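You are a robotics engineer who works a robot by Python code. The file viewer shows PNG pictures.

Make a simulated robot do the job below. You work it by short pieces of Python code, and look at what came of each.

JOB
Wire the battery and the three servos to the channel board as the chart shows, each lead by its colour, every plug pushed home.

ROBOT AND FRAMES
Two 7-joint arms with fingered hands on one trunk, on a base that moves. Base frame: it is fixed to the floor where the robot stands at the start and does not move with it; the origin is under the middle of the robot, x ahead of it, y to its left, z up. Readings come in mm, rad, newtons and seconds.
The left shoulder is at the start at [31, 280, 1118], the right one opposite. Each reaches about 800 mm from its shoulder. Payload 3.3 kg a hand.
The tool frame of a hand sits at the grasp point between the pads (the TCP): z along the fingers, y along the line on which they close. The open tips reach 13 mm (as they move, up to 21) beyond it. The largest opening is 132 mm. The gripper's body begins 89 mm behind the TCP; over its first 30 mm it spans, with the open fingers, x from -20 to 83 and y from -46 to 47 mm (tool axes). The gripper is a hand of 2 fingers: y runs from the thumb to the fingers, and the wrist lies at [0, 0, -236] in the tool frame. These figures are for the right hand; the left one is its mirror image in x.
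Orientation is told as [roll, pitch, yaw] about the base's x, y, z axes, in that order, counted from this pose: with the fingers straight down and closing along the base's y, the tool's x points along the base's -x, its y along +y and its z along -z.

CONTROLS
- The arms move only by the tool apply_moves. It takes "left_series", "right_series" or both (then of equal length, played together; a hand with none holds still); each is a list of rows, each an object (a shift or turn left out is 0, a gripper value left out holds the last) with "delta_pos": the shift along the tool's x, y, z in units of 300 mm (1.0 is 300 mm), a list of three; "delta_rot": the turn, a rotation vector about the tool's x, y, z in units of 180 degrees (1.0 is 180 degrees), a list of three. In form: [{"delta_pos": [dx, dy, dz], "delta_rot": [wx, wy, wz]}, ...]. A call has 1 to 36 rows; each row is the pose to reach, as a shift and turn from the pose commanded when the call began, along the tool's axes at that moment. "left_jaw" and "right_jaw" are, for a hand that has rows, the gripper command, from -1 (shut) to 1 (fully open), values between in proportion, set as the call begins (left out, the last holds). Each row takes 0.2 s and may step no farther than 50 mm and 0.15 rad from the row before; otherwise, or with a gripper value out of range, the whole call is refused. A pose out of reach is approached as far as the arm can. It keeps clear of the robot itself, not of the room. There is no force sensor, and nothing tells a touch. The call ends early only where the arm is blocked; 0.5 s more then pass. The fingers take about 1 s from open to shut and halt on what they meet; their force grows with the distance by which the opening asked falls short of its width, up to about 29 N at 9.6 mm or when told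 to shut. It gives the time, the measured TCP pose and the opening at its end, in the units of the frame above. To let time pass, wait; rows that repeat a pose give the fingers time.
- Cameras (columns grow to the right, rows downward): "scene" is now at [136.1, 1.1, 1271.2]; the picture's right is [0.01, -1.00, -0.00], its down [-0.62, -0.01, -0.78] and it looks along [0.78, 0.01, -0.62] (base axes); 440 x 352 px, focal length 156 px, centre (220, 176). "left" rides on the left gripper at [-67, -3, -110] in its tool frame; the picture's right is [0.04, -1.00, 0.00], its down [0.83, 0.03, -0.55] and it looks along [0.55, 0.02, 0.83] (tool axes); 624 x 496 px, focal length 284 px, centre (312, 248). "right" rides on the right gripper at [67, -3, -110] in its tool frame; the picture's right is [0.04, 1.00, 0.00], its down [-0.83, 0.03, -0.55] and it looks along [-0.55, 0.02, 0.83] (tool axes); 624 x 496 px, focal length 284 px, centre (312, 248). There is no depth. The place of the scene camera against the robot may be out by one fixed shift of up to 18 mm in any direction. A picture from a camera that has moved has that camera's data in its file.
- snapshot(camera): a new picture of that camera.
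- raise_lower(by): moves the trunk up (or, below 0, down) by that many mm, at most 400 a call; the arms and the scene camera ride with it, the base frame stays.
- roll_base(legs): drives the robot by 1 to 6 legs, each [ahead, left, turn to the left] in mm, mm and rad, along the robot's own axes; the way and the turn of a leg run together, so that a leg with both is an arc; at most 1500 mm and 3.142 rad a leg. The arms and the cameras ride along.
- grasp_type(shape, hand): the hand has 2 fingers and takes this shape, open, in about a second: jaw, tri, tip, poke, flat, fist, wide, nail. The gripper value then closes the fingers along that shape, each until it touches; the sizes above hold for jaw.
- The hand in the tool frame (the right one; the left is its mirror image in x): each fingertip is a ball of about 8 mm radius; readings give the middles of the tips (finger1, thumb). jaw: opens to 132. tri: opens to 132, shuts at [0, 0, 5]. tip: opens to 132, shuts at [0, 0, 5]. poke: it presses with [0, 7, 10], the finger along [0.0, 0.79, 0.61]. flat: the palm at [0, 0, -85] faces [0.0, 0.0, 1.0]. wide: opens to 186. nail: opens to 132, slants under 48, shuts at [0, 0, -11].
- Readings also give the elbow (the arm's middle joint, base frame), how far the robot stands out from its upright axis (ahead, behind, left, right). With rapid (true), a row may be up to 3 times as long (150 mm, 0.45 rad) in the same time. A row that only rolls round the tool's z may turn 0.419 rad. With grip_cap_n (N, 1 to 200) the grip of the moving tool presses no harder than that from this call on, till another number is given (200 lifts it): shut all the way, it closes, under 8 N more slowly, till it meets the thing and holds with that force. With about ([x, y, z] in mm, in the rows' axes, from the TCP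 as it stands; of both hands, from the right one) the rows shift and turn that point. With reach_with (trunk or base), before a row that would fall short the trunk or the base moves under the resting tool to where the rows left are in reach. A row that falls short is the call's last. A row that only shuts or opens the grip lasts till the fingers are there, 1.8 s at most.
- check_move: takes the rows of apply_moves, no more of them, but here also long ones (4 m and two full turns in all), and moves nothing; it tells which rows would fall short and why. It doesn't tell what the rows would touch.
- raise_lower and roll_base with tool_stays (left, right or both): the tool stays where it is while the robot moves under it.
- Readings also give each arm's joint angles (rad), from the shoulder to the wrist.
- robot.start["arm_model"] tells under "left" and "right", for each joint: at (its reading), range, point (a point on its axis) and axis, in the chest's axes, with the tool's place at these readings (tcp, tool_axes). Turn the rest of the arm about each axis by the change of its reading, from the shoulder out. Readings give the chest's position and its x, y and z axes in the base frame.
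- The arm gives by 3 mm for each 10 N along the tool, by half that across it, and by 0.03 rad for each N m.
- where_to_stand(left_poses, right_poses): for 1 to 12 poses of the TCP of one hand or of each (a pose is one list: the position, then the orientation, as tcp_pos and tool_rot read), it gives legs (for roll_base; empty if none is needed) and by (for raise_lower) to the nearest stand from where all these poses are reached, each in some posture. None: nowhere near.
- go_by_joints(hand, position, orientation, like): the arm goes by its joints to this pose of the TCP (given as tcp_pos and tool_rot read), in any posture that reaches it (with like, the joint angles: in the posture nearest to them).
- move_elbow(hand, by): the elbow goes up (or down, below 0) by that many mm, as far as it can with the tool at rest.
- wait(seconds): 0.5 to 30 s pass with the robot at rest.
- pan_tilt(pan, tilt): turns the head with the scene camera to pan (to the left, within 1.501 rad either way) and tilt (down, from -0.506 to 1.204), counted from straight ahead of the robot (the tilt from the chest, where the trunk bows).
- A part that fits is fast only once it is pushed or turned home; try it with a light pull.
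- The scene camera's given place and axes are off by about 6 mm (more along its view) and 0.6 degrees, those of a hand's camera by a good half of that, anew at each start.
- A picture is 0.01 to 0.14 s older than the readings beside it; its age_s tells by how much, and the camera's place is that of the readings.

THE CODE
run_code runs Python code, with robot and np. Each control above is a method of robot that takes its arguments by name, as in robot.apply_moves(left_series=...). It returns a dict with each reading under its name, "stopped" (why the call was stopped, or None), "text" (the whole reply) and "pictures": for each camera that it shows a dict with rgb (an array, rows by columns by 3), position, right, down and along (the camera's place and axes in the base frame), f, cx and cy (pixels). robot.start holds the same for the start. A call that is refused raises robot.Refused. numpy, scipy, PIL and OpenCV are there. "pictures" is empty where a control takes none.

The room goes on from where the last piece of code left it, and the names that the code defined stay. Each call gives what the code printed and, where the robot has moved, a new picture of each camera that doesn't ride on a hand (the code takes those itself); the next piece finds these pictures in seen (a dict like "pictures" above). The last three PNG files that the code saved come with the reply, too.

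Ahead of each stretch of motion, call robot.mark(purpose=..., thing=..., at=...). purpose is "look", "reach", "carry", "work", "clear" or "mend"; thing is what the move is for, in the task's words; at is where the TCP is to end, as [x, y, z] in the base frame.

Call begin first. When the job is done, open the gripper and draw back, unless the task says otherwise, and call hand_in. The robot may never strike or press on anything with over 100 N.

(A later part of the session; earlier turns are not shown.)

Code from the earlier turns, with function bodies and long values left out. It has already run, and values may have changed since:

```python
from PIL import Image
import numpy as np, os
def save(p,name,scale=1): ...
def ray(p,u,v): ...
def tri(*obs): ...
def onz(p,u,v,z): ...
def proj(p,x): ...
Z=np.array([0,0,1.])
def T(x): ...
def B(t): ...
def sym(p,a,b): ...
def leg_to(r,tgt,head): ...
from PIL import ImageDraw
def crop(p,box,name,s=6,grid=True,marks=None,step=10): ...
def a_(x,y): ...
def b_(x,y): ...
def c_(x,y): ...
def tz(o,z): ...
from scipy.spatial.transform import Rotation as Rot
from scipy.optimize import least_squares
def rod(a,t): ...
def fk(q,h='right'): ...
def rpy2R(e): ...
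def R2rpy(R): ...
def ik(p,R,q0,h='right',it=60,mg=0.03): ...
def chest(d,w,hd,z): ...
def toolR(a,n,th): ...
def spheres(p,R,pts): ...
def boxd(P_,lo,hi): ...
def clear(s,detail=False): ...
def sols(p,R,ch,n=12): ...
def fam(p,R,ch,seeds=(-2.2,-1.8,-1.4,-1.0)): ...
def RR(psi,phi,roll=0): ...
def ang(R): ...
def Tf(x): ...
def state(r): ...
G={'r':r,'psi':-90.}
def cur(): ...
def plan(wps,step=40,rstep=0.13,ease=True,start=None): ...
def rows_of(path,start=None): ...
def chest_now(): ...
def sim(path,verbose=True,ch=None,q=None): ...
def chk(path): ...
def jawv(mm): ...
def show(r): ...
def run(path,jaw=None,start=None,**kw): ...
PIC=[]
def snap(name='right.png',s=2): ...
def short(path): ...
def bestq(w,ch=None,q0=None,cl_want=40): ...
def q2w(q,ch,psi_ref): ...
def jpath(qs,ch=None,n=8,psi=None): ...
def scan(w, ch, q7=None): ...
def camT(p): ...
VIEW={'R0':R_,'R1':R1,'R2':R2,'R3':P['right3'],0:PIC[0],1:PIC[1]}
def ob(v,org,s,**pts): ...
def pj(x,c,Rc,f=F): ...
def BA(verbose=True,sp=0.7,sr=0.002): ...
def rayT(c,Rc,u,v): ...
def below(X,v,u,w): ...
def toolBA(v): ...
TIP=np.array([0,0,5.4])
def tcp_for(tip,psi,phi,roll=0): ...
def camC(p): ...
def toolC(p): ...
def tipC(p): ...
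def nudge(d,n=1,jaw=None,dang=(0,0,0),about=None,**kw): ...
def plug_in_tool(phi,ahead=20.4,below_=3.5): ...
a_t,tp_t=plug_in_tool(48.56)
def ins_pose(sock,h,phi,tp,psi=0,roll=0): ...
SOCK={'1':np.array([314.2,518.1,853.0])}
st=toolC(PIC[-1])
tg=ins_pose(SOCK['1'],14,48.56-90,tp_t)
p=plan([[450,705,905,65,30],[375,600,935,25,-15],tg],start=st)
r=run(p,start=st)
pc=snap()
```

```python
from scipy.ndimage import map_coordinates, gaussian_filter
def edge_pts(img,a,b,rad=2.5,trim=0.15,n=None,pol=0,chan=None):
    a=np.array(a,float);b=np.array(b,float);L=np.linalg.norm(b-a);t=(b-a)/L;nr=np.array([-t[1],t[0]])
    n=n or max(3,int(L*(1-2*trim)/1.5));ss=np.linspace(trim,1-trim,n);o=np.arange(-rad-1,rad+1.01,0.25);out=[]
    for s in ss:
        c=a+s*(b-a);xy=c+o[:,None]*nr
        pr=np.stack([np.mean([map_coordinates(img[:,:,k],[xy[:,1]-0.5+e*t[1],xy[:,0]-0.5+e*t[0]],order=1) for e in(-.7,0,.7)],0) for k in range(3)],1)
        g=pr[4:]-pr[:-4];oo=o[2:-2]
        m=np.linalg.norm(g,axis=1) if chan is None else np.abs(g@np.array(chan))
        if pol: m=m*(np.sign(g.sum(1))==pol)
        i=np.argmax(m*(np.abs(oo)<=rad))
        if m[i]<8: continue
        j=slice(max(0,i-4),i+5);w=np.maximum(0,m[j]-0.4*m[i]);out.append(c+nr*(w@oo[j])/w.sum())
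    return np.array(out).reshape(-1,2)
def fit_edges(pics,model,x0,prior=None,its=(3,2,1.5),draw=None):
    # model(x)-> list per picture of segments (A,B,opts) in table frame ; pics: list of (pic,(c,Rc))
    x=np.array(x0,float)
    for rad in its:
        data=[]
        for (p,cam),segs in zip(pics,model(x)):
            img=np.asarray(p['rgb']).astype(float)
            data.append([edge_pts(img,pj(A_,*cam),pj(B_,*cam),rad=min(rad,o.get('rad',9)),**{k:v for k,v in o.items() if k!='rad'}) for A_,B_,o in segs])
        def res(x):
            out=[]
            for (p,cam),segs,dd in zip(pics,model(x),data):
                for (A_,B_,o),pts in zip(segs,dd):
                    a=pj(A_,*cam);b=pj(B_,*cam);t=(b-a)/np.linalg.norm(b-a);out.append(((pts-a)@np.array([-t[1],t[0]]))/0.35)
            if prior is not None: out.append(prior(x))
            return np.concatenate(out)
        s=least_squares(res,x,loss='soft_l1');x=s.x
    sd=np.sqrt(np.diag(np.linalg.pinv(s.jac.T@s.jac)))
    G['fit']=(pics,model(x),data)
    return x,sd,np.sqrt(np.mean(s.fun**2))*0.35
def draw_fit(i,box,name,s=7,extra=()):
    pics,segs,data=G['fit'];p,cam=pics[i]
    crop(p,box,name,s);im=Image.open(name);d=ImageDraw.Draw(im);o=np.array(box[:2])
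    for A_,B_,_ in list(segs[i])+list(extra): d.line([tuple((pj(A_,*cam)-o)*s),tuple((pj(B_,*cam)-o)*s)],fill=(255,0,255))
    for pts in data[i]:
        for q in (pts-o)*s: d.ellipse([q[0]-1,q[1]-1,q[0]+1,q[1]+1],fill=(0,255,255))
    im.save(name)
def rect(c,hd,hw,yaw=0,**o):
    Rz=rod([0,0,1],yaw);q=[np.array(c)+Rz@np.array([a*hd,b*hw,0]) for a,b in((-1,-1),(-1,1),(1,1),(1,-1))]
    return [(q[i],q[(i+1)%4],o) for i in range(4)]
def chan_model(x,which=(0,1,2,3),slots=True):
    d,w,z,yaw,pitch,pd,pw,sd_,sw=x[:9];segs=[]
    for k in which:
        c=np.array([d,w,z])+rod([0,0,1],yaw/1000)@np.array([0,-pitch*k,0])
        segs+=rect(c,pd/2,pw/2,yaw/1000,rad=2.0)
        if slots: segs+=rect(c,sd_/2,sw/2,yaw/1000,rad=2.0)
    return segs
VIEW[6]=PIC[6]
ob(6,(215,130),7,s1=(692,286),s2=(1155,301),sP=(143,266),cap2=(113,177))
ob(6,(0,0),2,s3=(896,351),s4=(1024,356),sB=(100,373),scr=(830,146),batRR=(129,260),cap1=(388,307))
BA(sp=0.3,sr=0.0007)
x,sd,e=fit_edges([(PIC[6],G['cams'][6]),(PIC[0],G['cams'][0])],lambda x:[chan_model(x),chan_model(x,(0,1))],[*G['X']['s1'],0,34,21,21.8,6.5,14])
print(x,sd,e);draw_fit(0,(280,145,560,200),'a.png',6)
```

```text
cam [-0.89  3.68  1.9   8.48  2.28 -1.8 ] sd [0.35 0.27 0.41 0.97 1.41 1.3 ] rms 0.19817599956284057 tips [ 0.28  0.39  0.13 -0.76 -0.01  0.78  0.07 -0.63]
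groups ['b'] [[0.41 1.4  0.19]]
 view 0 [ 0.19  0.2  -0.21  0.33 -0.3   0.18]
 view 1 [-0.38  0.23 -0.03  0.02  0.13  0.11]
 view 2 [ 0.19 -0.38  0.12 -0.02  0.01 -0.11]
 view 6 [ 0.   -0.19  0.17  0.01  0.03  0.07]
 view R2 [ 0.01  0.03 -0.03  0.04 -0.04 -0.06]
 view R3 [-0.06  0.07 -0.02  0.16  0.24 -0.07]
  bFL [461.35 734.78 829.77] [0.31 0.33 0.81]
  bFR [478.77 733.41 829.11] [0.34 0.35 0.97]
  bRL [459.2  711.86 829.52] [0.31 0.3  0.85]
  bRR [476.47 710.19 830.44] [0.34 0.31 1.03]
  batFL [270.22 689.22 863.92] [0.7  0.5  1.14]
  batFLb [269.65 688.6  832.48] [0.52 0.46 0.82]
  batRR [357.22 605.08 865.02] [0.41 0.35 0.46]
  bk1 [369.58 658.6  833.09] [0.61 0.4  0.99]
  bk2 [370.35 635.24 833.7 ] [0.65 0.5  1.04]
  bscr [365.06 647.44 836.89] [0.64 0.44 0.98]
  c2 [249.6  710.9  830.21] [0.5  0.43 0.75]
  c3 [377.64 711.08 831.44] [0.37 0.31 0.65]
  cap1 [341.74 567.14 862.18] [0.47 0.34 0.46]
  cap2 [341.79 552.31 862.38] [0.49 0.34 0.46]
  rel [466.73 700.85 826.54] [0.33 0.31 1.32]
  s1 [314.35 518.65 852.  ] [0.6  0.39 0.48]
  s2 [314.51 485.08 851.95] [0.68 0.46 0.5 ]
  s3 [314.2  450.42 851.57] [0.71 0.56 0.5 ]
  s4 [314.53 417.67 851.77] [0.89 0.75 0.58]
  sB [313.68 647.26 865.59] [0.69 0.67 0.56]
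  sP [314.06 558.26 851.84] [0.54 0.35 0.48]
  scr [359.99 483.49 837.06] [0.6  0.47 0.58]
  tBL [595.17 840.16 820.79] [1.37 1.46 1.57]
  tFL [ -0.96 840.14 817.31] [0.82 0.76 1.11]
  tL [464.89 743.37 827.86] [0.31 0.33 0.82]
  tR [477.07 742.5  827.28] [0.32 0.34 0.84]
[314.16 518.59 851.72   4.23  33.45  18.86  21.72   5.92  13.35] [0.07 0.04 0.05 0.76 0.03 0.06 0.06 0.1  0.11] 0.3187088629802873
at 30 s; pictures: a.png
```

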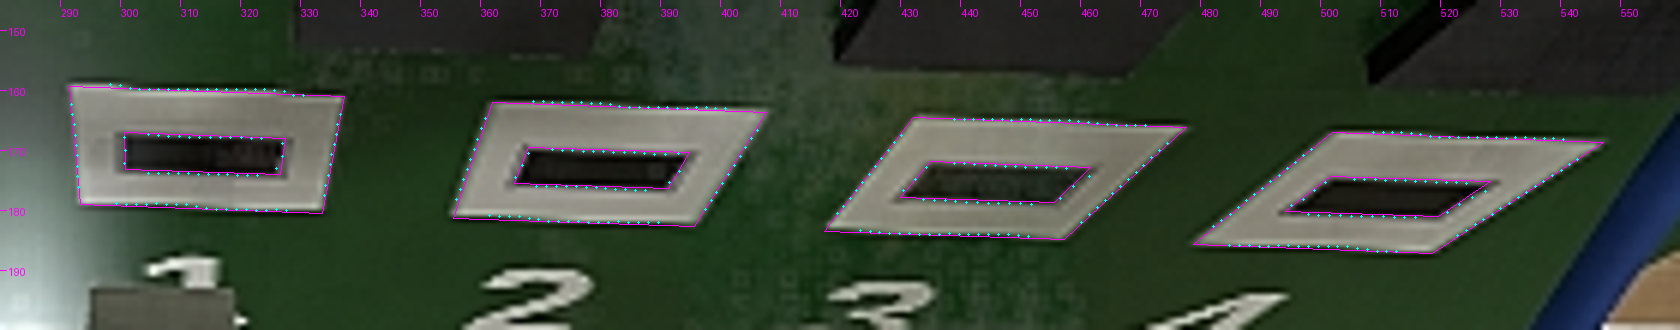

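```python
def plug_segs(o,Rp,dim,hand=False,rear=True):
    # Rp columns: a (to the tongue), s (left of a), n (top) ; o: middle of the body's front face
    W,L,Tk,tw,tl,tt=dim;f=lambda a,s,n:o+Rp@np.array([a,s,n]);h=Tk/2-0.4;segs=[]
    for sg in(1,-1):
        if hand: segs+=[(f(-0.7,sg*W/2,h),f(-4.5,sg*W/2,h),dict(trim=0.05,n=4)),(f(-L+0.7,sg*W/2,h),f(-L+3.5,sg*W/2,h),dict(trim=0.05,n=3))]
        else: segs.append((f(0,sg*W/2,h),f(-L,sg*W/2,h),{}))
        segs.append((f(tl,sg*tw/2,tt/2),f(2,sg*tw/2,tt/2),{}))
    segs.append((f(0,W/2,h),f(0,-W/2,h),dict(trim=0.08)))
    segs.append((f(tl,tw/2,tt/2),f(tl,-tw/2,tt/2),{}))
    if rear:
        segs.append((f(-L,W/2,-h),f(-L,3.8,-h),dict(trim=0.2,rad=2)));segs.append((f(-L,-W/2,-h),f(-L,-3.8,-h),dict(trim=0.2,rad=2)))
    return segs
def flatR(psi): return rod([0,0,1],np.radians(psi))
def m_tab(x):
    o=x[:3];Rp=flatR(x[3]);dim=x[4:10]
    s1=plug_segs(o,Rp,dim,rear=False);f=lambda a,s,n:o+Rp@np.array([a,s,n]);h=dim[2]/2-0.4
    s1=s1+[(f(-dim[1],dim[0]/2,h),f(-dim[1],-dim[0]/2,h),{})]
    return [s1,plug_segs(o,Rp,dim),plug_segs(o,Rp,dim)]
cams=[(PIC[1],camC(PIC[1])),(PIC[2],camC(PIC[2])),(PIC[3],camC(PIC[3]))]
cams[0]=(PIC[1],G['cams'][1]);cams[1]=(PIC[2],G['cams'][2])
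x0=np.array([470.1,734.1,825.3,84.5,17.4,23.2,9.2,12.2,9,5.])
x,sd,e=fit_edges(cams,m_tab,x0,prior=lambda x:np.r_[(x[2]+x[6]/2-830.0)/0.3,(x[9]-5)/0.2,(x[6]-9.2)/0.5])
print(x,sd,e);DIM=x[4:10].copy();XB=x.copy()
draw_fit(2,(275,185,345,275),'a.png',10)
# in hand: pose in the tool frame
def cam_tool(): return G['ct'],G['cr']
def Rp_tool(phi): return RR(0,phi).T
def fit_hand(pic,phi0,o0=None,dim=None,pn=0.7,pp=1.0,name='b.png'):
    dim=DIM if dim is None else dim;R0p=Rp_tool(phi0)
    if o0 is None: o0=np.array([11.6,0,-3.7])
    def pose(x): return TIP+R0p@x[:3],R0p@Rot.from_rotvec(np.radians(x[3:6])).as_matrix()
    x,sd,e=fit_edges([(pic,cam_tool())],lambda x:[plug_segs(*pose(x),dim,hand=True)],np.r_[o0,0,0,0],prior=lambda x:np.r_[(x[2]-o0[2])/pn,x[3]/1.0,x[4]/pp],its=(5,3,2,1.5))
    draw_fit(0,(270,175,345,275),name,9);o,Rp=pose(x);print('hand fit',x,'sd',sd,'e',round(e,2))
    return o+Rp[:,0]*dim[4],Rp
w3=toolC(PIC[3]);print('before closing',(RR(*w3[3:])@Rp_tool(48.56)).T@(XB[:3]-tipC(PIC[3])))
for i in (4,5,6): tp,Rp=fit_hand(PIC[i],48.56,pn=5,pp=1)
```

```text
[469.97 734.36 823.9   84.28  17.09  23.66   9.93  11.93   8.74   4.92] [0.03 0.11 0.26 0.14 0.06 0.12 0.49 0.1  0.12 0.22] 0.5101402182036222
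before closing [12.   -0.81 -5.09]
hand fit [12.5   0.63 -6.42 -0.46  1.26  0.94] sd [0.15 0.06 0.34 0.82 0.65 0.19] e 0.24
hand fit [11.98  0.1  -5.57 -1.58 -0.19  0.61] sd [0.15 0.08 0.35 1.06 0.55 0.23] e 0.27
hand fit [11.96  0.15 -4.25 -0.06 -4.37  0.22] sd [0.19 0.07 0.46 0.81 0.8  0.25] e 0.57
at 30 s; pictures: a.png, b.png
```

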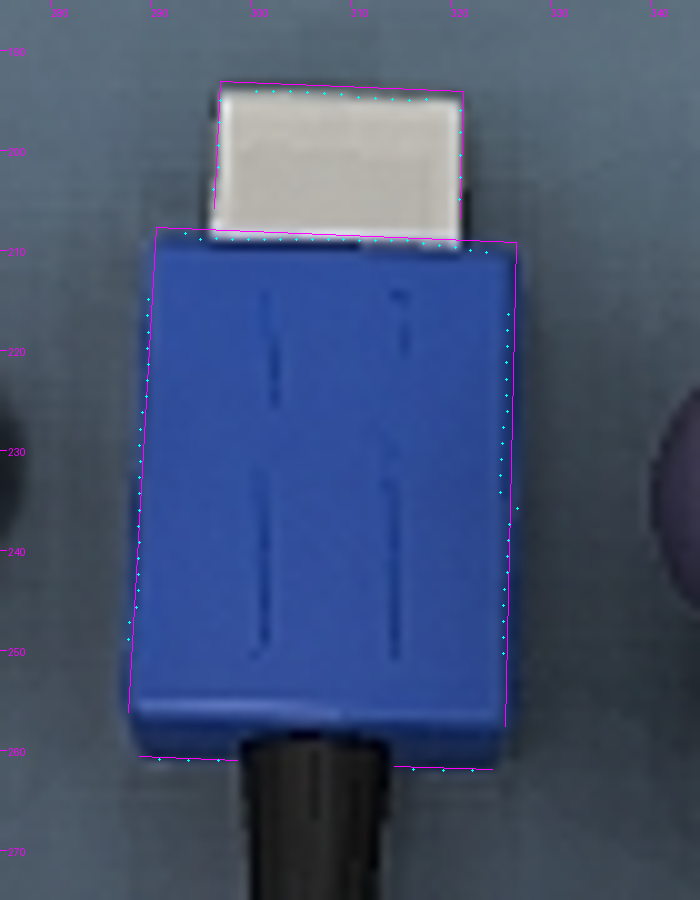

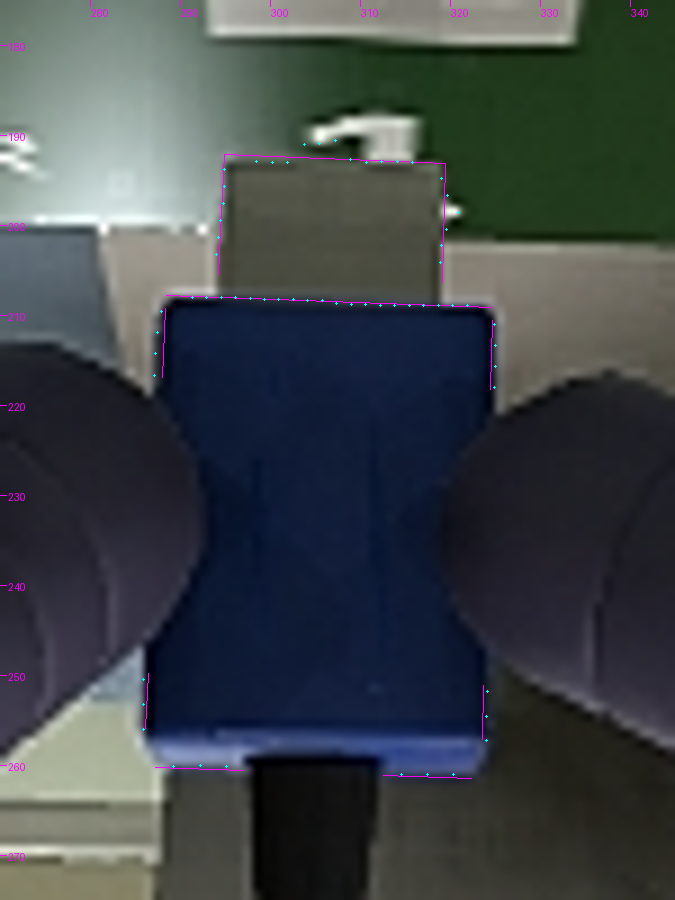

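```python
DIM=np.array([17.4,23.4,9.4,12.1,8.8,4.8])
tp,Rp=fit_hand(PIC[6],48.56,o0=np.array([12,0,-4.6]),pn=0.05,pp=0.1)
def fit_chan(pic,which=(0,1,2),name='a.png'):
    cam=camC(pic);base=np.array([4.2,33.55,18.86,21.72,5.92,13.35]);x0=np.array([314.2,518.6,851.8])
    x,sd,e=fit_edges([(pic,cam)],lambda x:[chan_model(np.r_[x,base],which)],x0,prior=lambda x:(x-x0)/0.6)
    print('chan',x,sd,round(e,2));return x
def report(pic,sock,tp,Rp):
    w=toolC(pic);R=RR(*w[3:]);tip=w[:3]+R@tp;Rw=R@Rp
    print('tip-sock',tip-sock,'axis',Rw[:,0].round(3),'yaw',np.degrees(np.arctan2(Rw[1,2],Rw[0,2])).round(2));return tip-sock,Rw
s1=fit_chan(PIC[6],(0,1,2,3))
e,Rw=report(PIC[6],s1,tp,Rp)
def align(pic,sock,tp,Rp,h,yaw=0.24,n=2,rot=True,**kw):
    w=toolC(pic);R=RR(*w[3:])
    Rwant=rod([0,0,1],np.radians(yaw))@np.array([-Z,np.cross([1,0,0],-Z),[1,0,0]]).T
    Rn=Rwant@Rp.T if rot else R
    a=ang(Rn);a[0]+=360*np.round((w[3]-a[0])/360)
    tg=np.r_[np.array(sock)+[0,0,h]-Rn@tp,a]
    path=np.array([w+(tg-w)*i/n for i in range(1,n+1)]);print('move',(tg-w).round(2))
    return run(path,start=w,**kw)
robot.mark(purpose='work',thing='blue lead',at=list(B([321,518,868])))
r=align(PIC[6],s1,tp,Rp,2.0)
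pc=snap(None);s1=fit_chan(pc,(1,2,3));e,Rw=report(pc,s1,tp,Rp)
crop(pc,(255,160,365,275),'a.png',10)
```

```text
hand fit [11.91  0.14 -4.59 -0.29 -0.04  0.2 ] sd [0.04 0.06 0.05 0.75 0.11 0.18] e 0.44
chan [313.87 518.84 851.36] [0.08 0.04 0.05] 0.32
tip-sock [-0.72  2.95 13.45] axis [-0.  0. -1.] yaw -0.02
move [  0.69  -2.9  -11.44   0.26   0.08  -0.01]
t 30.7 stop None pose [324.3 517.2 879.5  -0.2 -41.6  -0.2] w 14.9 q [ 0.88  1.52 -2.08  1.41 -0.38  0.84 -1.59] elb [ 417.3  443.3 1308.4] chest [-147.9  404.4 1343.6]
PIC 7
chan [315.6  518.04 851.48] [0.14 0.08 0.07] 0.34
tip-sock [-0.71 -0.95  1.42] axis [-0. -0. -1.] yaw 0.1
at 31 s; pictures: scene, b.png, a.png
```

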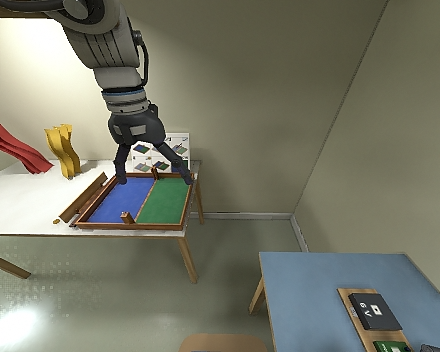

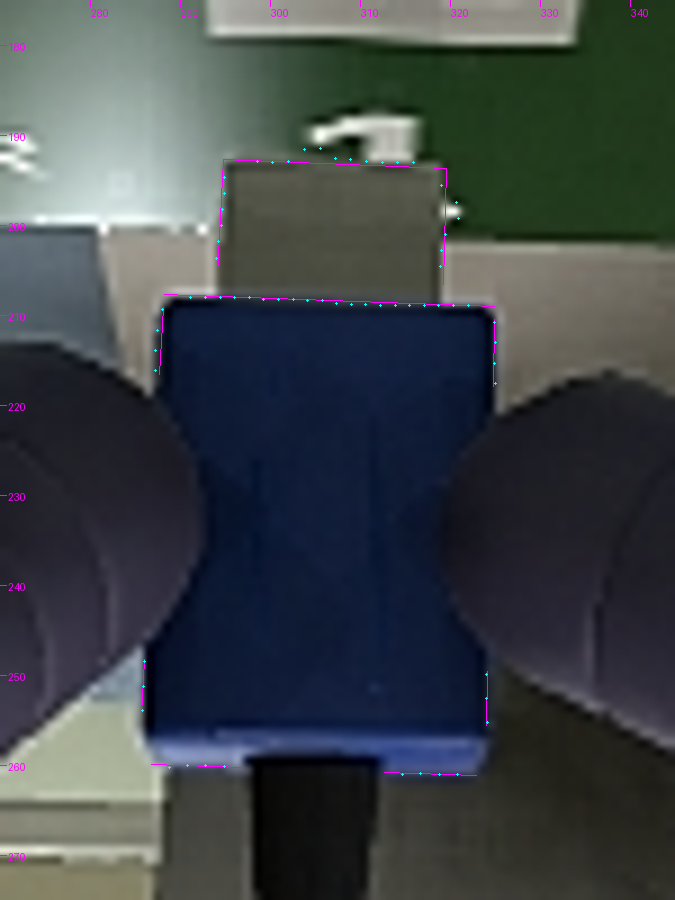

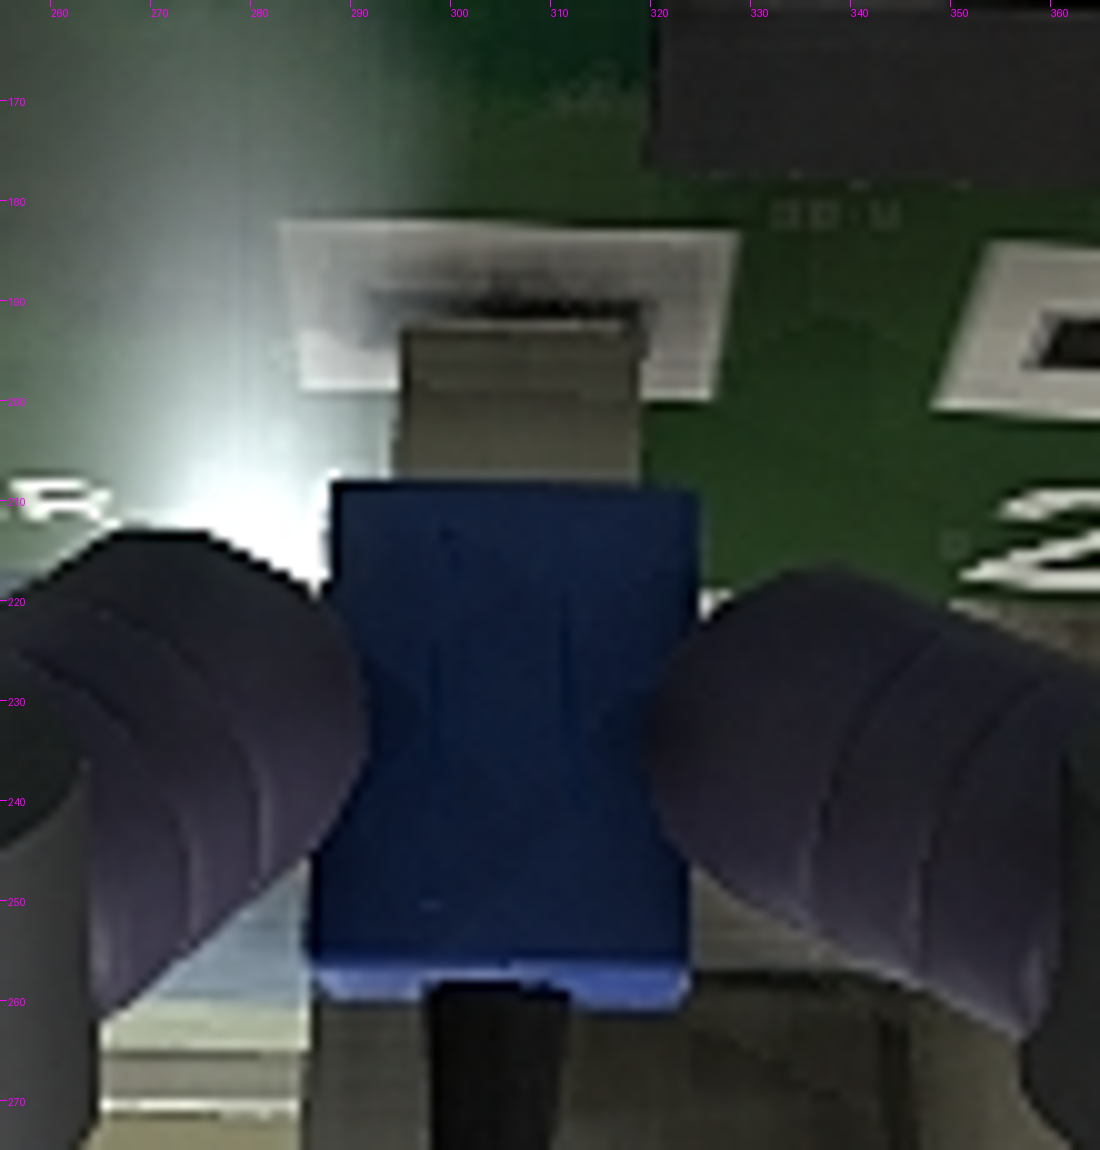

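```python
def chan2(x,plates,slots,skip=()):
    d,w,z,yaw,pitch,pd,pw,sd_,sw=x[:9];segs=[]
    for k in plates:
        off=-pitch*k if k>=0 else 39.6
        c=np.array([d,w,z])+rod([0,0,1],yaw/1000)@np.array([0,off,0])
        rc=rect(c,pd/2,pw/2,yaw/1000,rad=2.0) if k>=0 else rect(c,19.6/2,pw/2,yaw/1000,rad=2.0)[1::2]
        segs+=[s for j,s in enumerate(rc) if (k,j) not in skip]
        if k in slots: segs+=rect(c,sd_/2,sw/2,yaw/1000,rad=2.0)
    return segs
base=np.array([4.2,33.55,18.86,21.72,5.92,13.35]);x0=np.array([314.2,518.6,851.8])
for i,pl,sl in [(6,(0,1,2,3),(0,1,2,3)),(6,(0,1,2),(1,2)),(6,(1,2,3),(1,2,3)),(7,(0,1,2,3),(1,2,3)),(7,(0,1,2),(1,2)),(7,(0,1),(1,))]:
    x,sd,e=fit_edges([(PIC[i],camC(PIC[i]))],lambda x:[chan2(np.r_[x,base[1:]],pl,sl,skip=((0,0),))],np.r_[x0,4.2],its=(3,2,2))
    print(i,pl,x,sd,round(e,2))
x,sd,e=fit_edges([(PIC[7],camC(PIC[7]))],lambda x:[chan2(np.r_[x,base[1:]],(0,1,2,3),(1,2,3),skip=((0,0),))],np.r_[x0,4.2],its=(3,2,2))
draw_fit(0,(270,165,560,225),'a.png',6)
print(toolC(PIC[6]),toolC(PIC[7]))
```

```text
6 (0, 1, 2, 3) [313.85 518.85 851.36   4.3 ] [0.1  0.04 0.05 0.84] 0.32
6 (0, 1, 2) [314.03 518.83 851.34   0.71] [0.14 0.04 0.07 1.44] 0.31
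6 (1, 2, 3) [314.02 518.9  851.41   3.19] [0.16 0.08 0.08 1.25] 0.32
7 (0, 1, 2, 3) [315.75 517.92 851.37  -0.77] [0.11 0.05 0.05 0.98] 0.36
7 (0, 1, 2) [315.67 517.9  851.32  -1.8 ] [0.15 0.05 0.07 1.6 ] 0.36
7 (0, 1) [315.8  517.9  851.36  -5.44] [0.24 0.05 0.12 2.98] 0.33
[321.36 521.66 889.55  -0.31 -41.56  -0.19] [323.12 517.01 877.64  -0.19 -41.6   -0.27]
at 31 s; pictures: a.png
```

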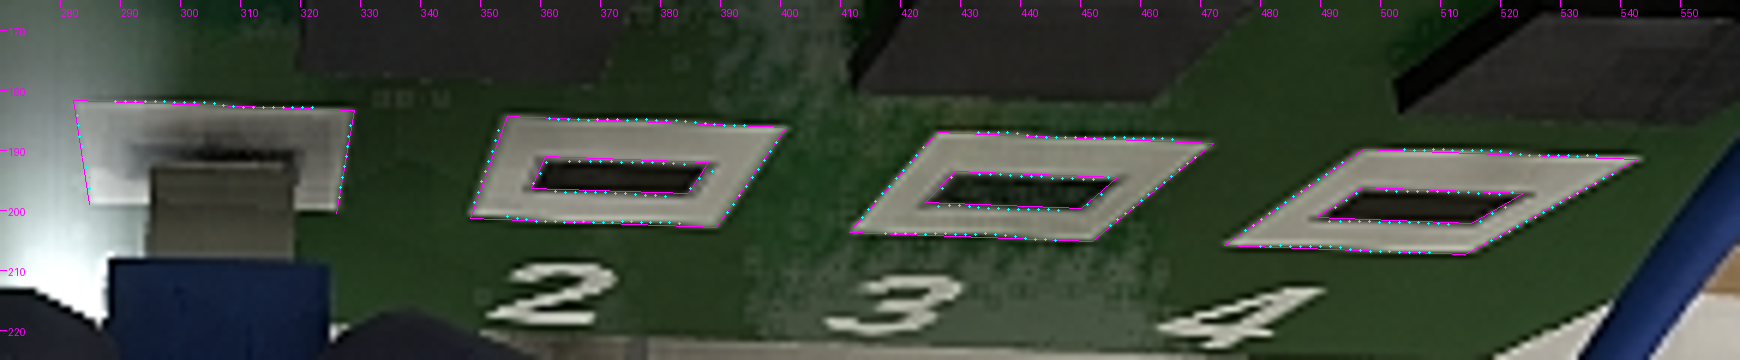

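```python
def steps(ds,jaw=None,**kw):
    st=toolC(PIC[-1]);path=np.array([np.r_[st[:3]+np.array(d),st[3:]] for d in ds])
    return run(path,start=st,jaw=jaw,**kw)
def fit_chan(pic,k=0,plates=(0,1,2,3),slots=(1,2,3),x0=(314.5,518.5,851.5),draw=None):
    x,sd,e=fit_edges([(pic,camC(pic))],lambda x:[chan2(np.r_[x,base[1:]],plates,slots,skip=((k,0),))],np.r_[x0,2],prior=lambda x:np.r_[(x[:3]-x0)/1.2,(x[3]-2)/3],its=(3,2,2))
    print('chan',x,sd,round(e,2))
    if draw: draw_fit(0,draw,'c.png',4)
    return x[:3]+rod([0,0,1],x[3]/1000)@np.array([0,-base[1]*k,0])
r=steps([[0.8,0.7,0],[0.8,0.7,-2],[0.8,0.7,-4.5]])
pc=snap(None);s1=fit_chan(pc);e,Rw=report(pc,s1,tp,Rp)
crop(pc,(255,160,365,275),'a.png',10)
```

```text
t 31.8 stop None pose [324.  518.  875.4  -0.2 -41.4  -0.3] w 14.9 q [ 0.86  1.51 -2.08  1.39 -0.35  0.85 -1.58] elb [ 418.6  447.9 1306. ] chest [-148.4  404.4 1343.7]
PIC 8
chan [314.15 518.44 852.4    2.08] [0.12 0.05 0.05 0.98] 0.36
tip-sock [-0.24 -0.19 -2.04] axis [-0.  0. -1.] yaw 0.13
at 32 s; pictures: scene, a.png
```

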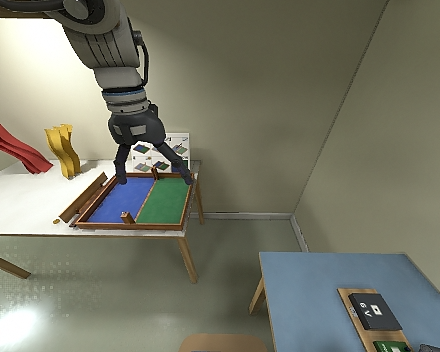

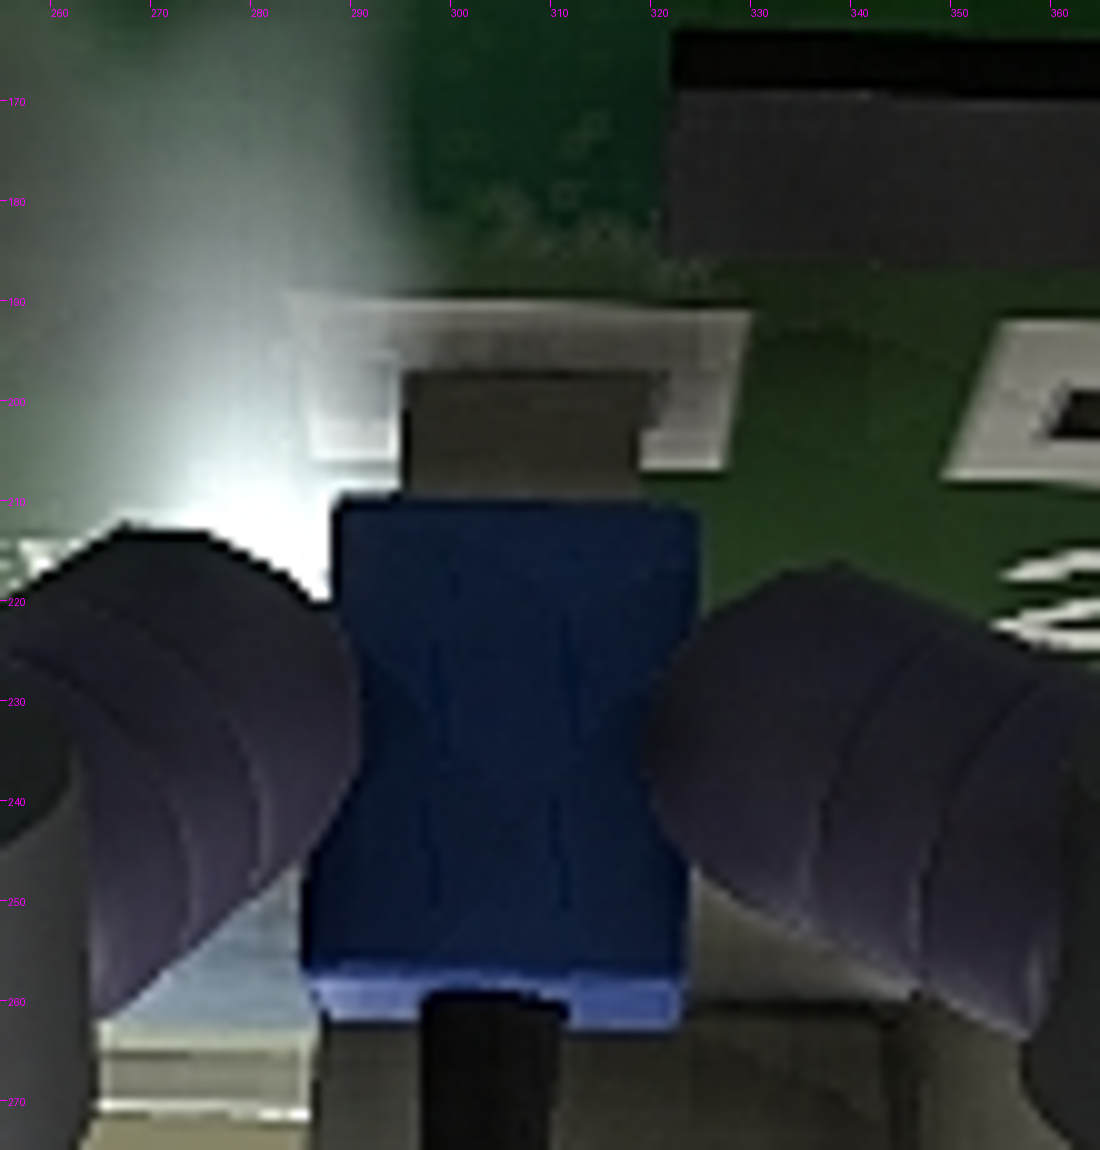

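```python
def body_segs(o,Rp,dim,tong=True):
    W,L,Tk,tw,tl,tt=dim;f=lambda a,s,n:o+Rp@np.array([a,s,n]);h=Tk/2-0.4;segs=[]
    for sg in(1,-1):
        segs+=[(f(-0.7,sg*W/2,h),f(-4.5,sg*W/2,h),dict(trim=0.05,n=4)),(f(-L+0.7,sg*W/2,h),f(-L+3.5,sg*W/2,h),dict(trim=0.05,n=3))]
        if tong: segs.append((f(6,sg*tw/2,tt/2),f(2,sg*tw/2,tt/2),{}))
        segs.append((f(-L,sg*W/2,-h),f(-L,sg*3.8,-h),dict(trim=0.2,rad=2.5)))
        segs.append((f(-L,sg*W/2,h),f(-L,sg*3.8,h),dict(trim=0.2,rad=2.0)))
    segs.append((f(0,W/2,h),f(0,-W/2,h),dict(trim=0.08)))
    return segs
def fit_body(pic,phi0,x0,pn=1.5,name='b.png',tong=True):
    R0p=Rp_tool(phi0);x0=np.array(x0,float)
    def pose(x):
        Rp=R0p@Rot.from_rotvec(np.radians(x[3:6])).as_matrix();return TIP+Rp@x[:3],Rp
    x,sd,e=fit_edges([(pic,cam_tool())],lambda x:[body_segs(*pose(x),DIM,tong)],x0,prior=lambda x:np.r_[(x[2]-x0[2])/pn,x[3]/1.5,(x[4]-x0[4])/10],its=(3,2,2))
    draw_fit(0,(270,175,345,275),name,9);o,Rp=pose(x);print('body fit',x,'sd',sd,'e',round(e,2))
    return o+Rp[:,0]*DIM[4],Rp,x
_=fit_body(PIC[6],48.56,[11.9,0.1,-4.6,0,0,0])
_=fit_body(PIC[7],48.56,[11.9,0.1,-4.6,0,0,0],name='a.png')
tp8,Rp8,_=fit_body(PIC[8],48.56,[11.9,0.1,-4.6,0,5,0])
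report(PIC[8],s1,tp8,Rp8)
```

```text
body fit [11.54  0.13 -4.47 -0.37 -3.13  0.44] sd [0.17 0.05 0.35 1.01 1.21 0.22] e 0.46
body fit [11.76  0.18 -4.09 -2.86 -1.06  0.27] sd [0.11 0.05 0.32 1.19 0.74 0.23] e 0.24
body fit [10.96  0.21 -3.76 -5.09  2.   -0.53] sd [0.13 0.06 0.34 1.15 0.68 0.21] e 0.52
tip-sock [-0.1  -0.7  -0.95] axis [-0.04 -0.01 -1.  ] yaw 4.92
at 32 s; pictures: a.png, b.png
```

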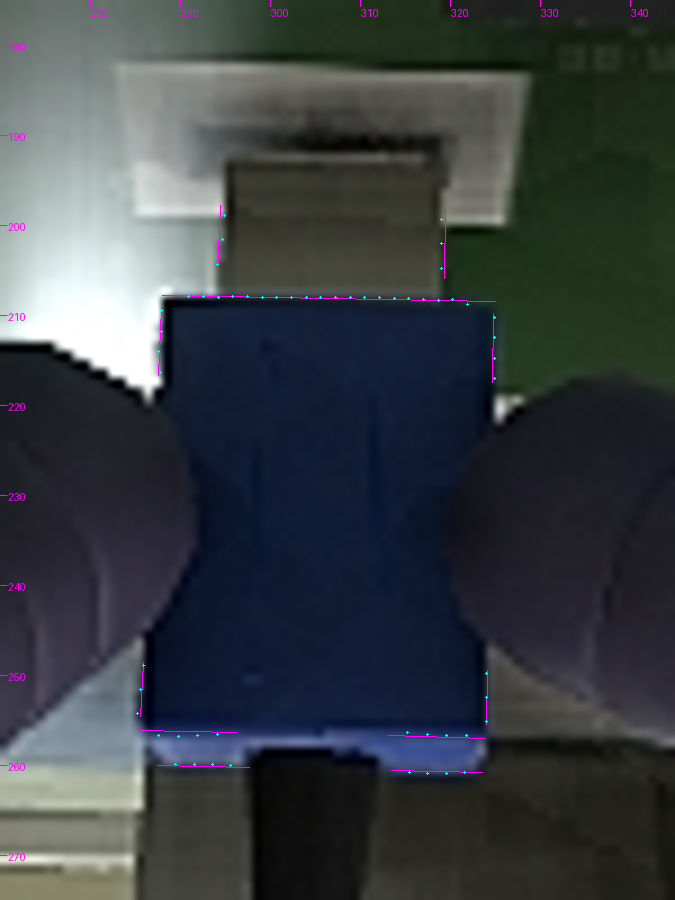

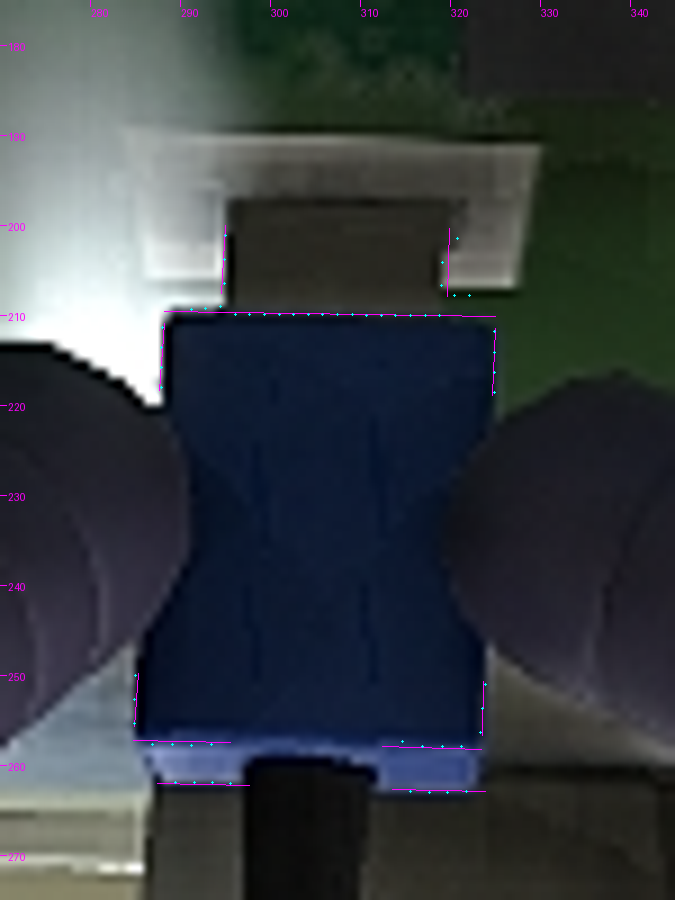

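```python
r=steps([[0,0,0],[-0.2,0,-1.5],[-0.3,0,-3]],jaw=0,grip_cap_n=200)
pc=snap(None);s1=fit_chan(pc);e,Rw=report(pc,s1,tp,Rp)
crop(pc,(255,160,365,275),'a.png',10)
tp8,Rp8,xb=fit_body(pc,48.56,[11,0.1,-4,0,3,0]);report(pc,s1,tp8,Rp8)
```

```text
t 33.0 stop None pose [324.9 518.6 871.5  -0.2 -41.4  -0.3] w 1.2 q [ 0.85  1.5  -2.09  1.38 -0.33  0.85 -1.57] elb [ 418.1  450.1 1300.8] chest [-148.   404.5 1343.6]
PIC 9
chan [314.41 519.27 852.96   7.25] [0.16 0.06 0.07 1.21] 0.71
tip-sock [ 0.24  0.77 -5.82] axis [-0.  0. -1.] yaw 0.1
body fit [11.7  -2.02 -4.1   3.41  4.97  2.41] sd [0.17 0.08 0.42 1.09 0.68 0.27] e 0.76
tip-sock [-1.13 -0.26 -5.24] axis [-0.09  0.04 -0.99] yaw -3.51
at 33 s; pictures: scene, a.png, b.png
```

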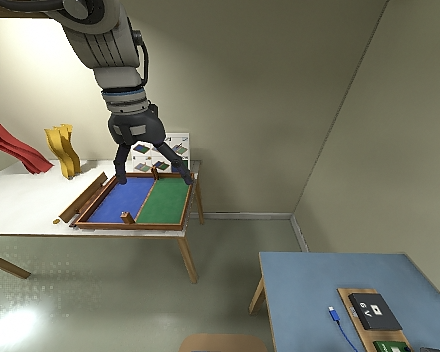

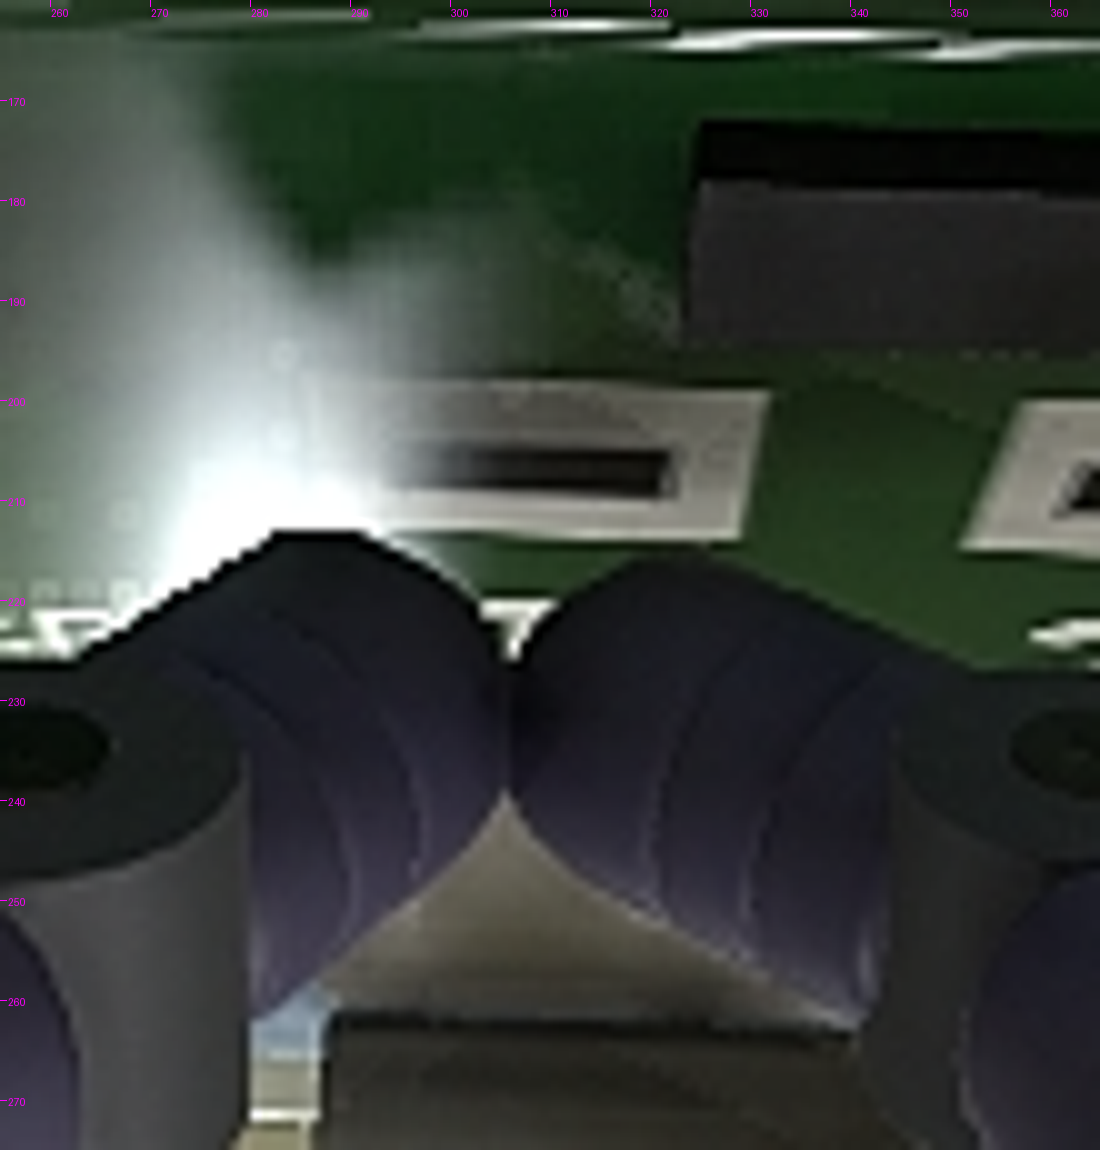

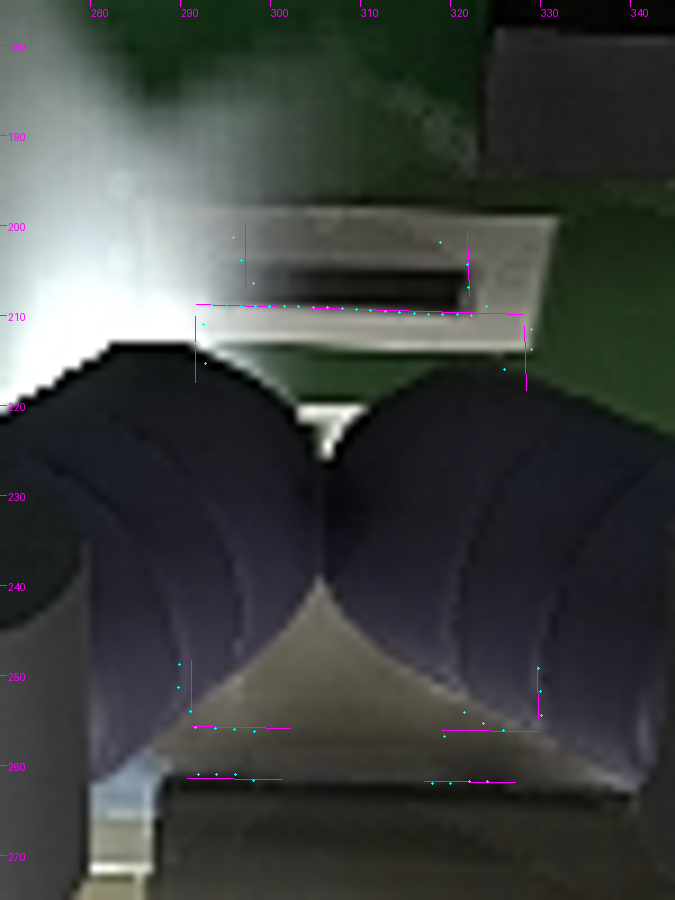

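```python
pc=snap()
S4=robot.snapshot(camera='scene')['pictures']['scene']
crop(S4,(300,270,440,352),'a.png',9)
L4=robot.snapshot(camera='left')['pictures']['left'];save(L4,'left.png',2)
print(T(onz(S4,333,311,826)),T(onz(S4,338,322,826)))
```

```text
PIC 10
[219.  655.5 826. ] [220.2 628.7 826. ]
at 33 s; pictures: right.png, a.png, left.png
```

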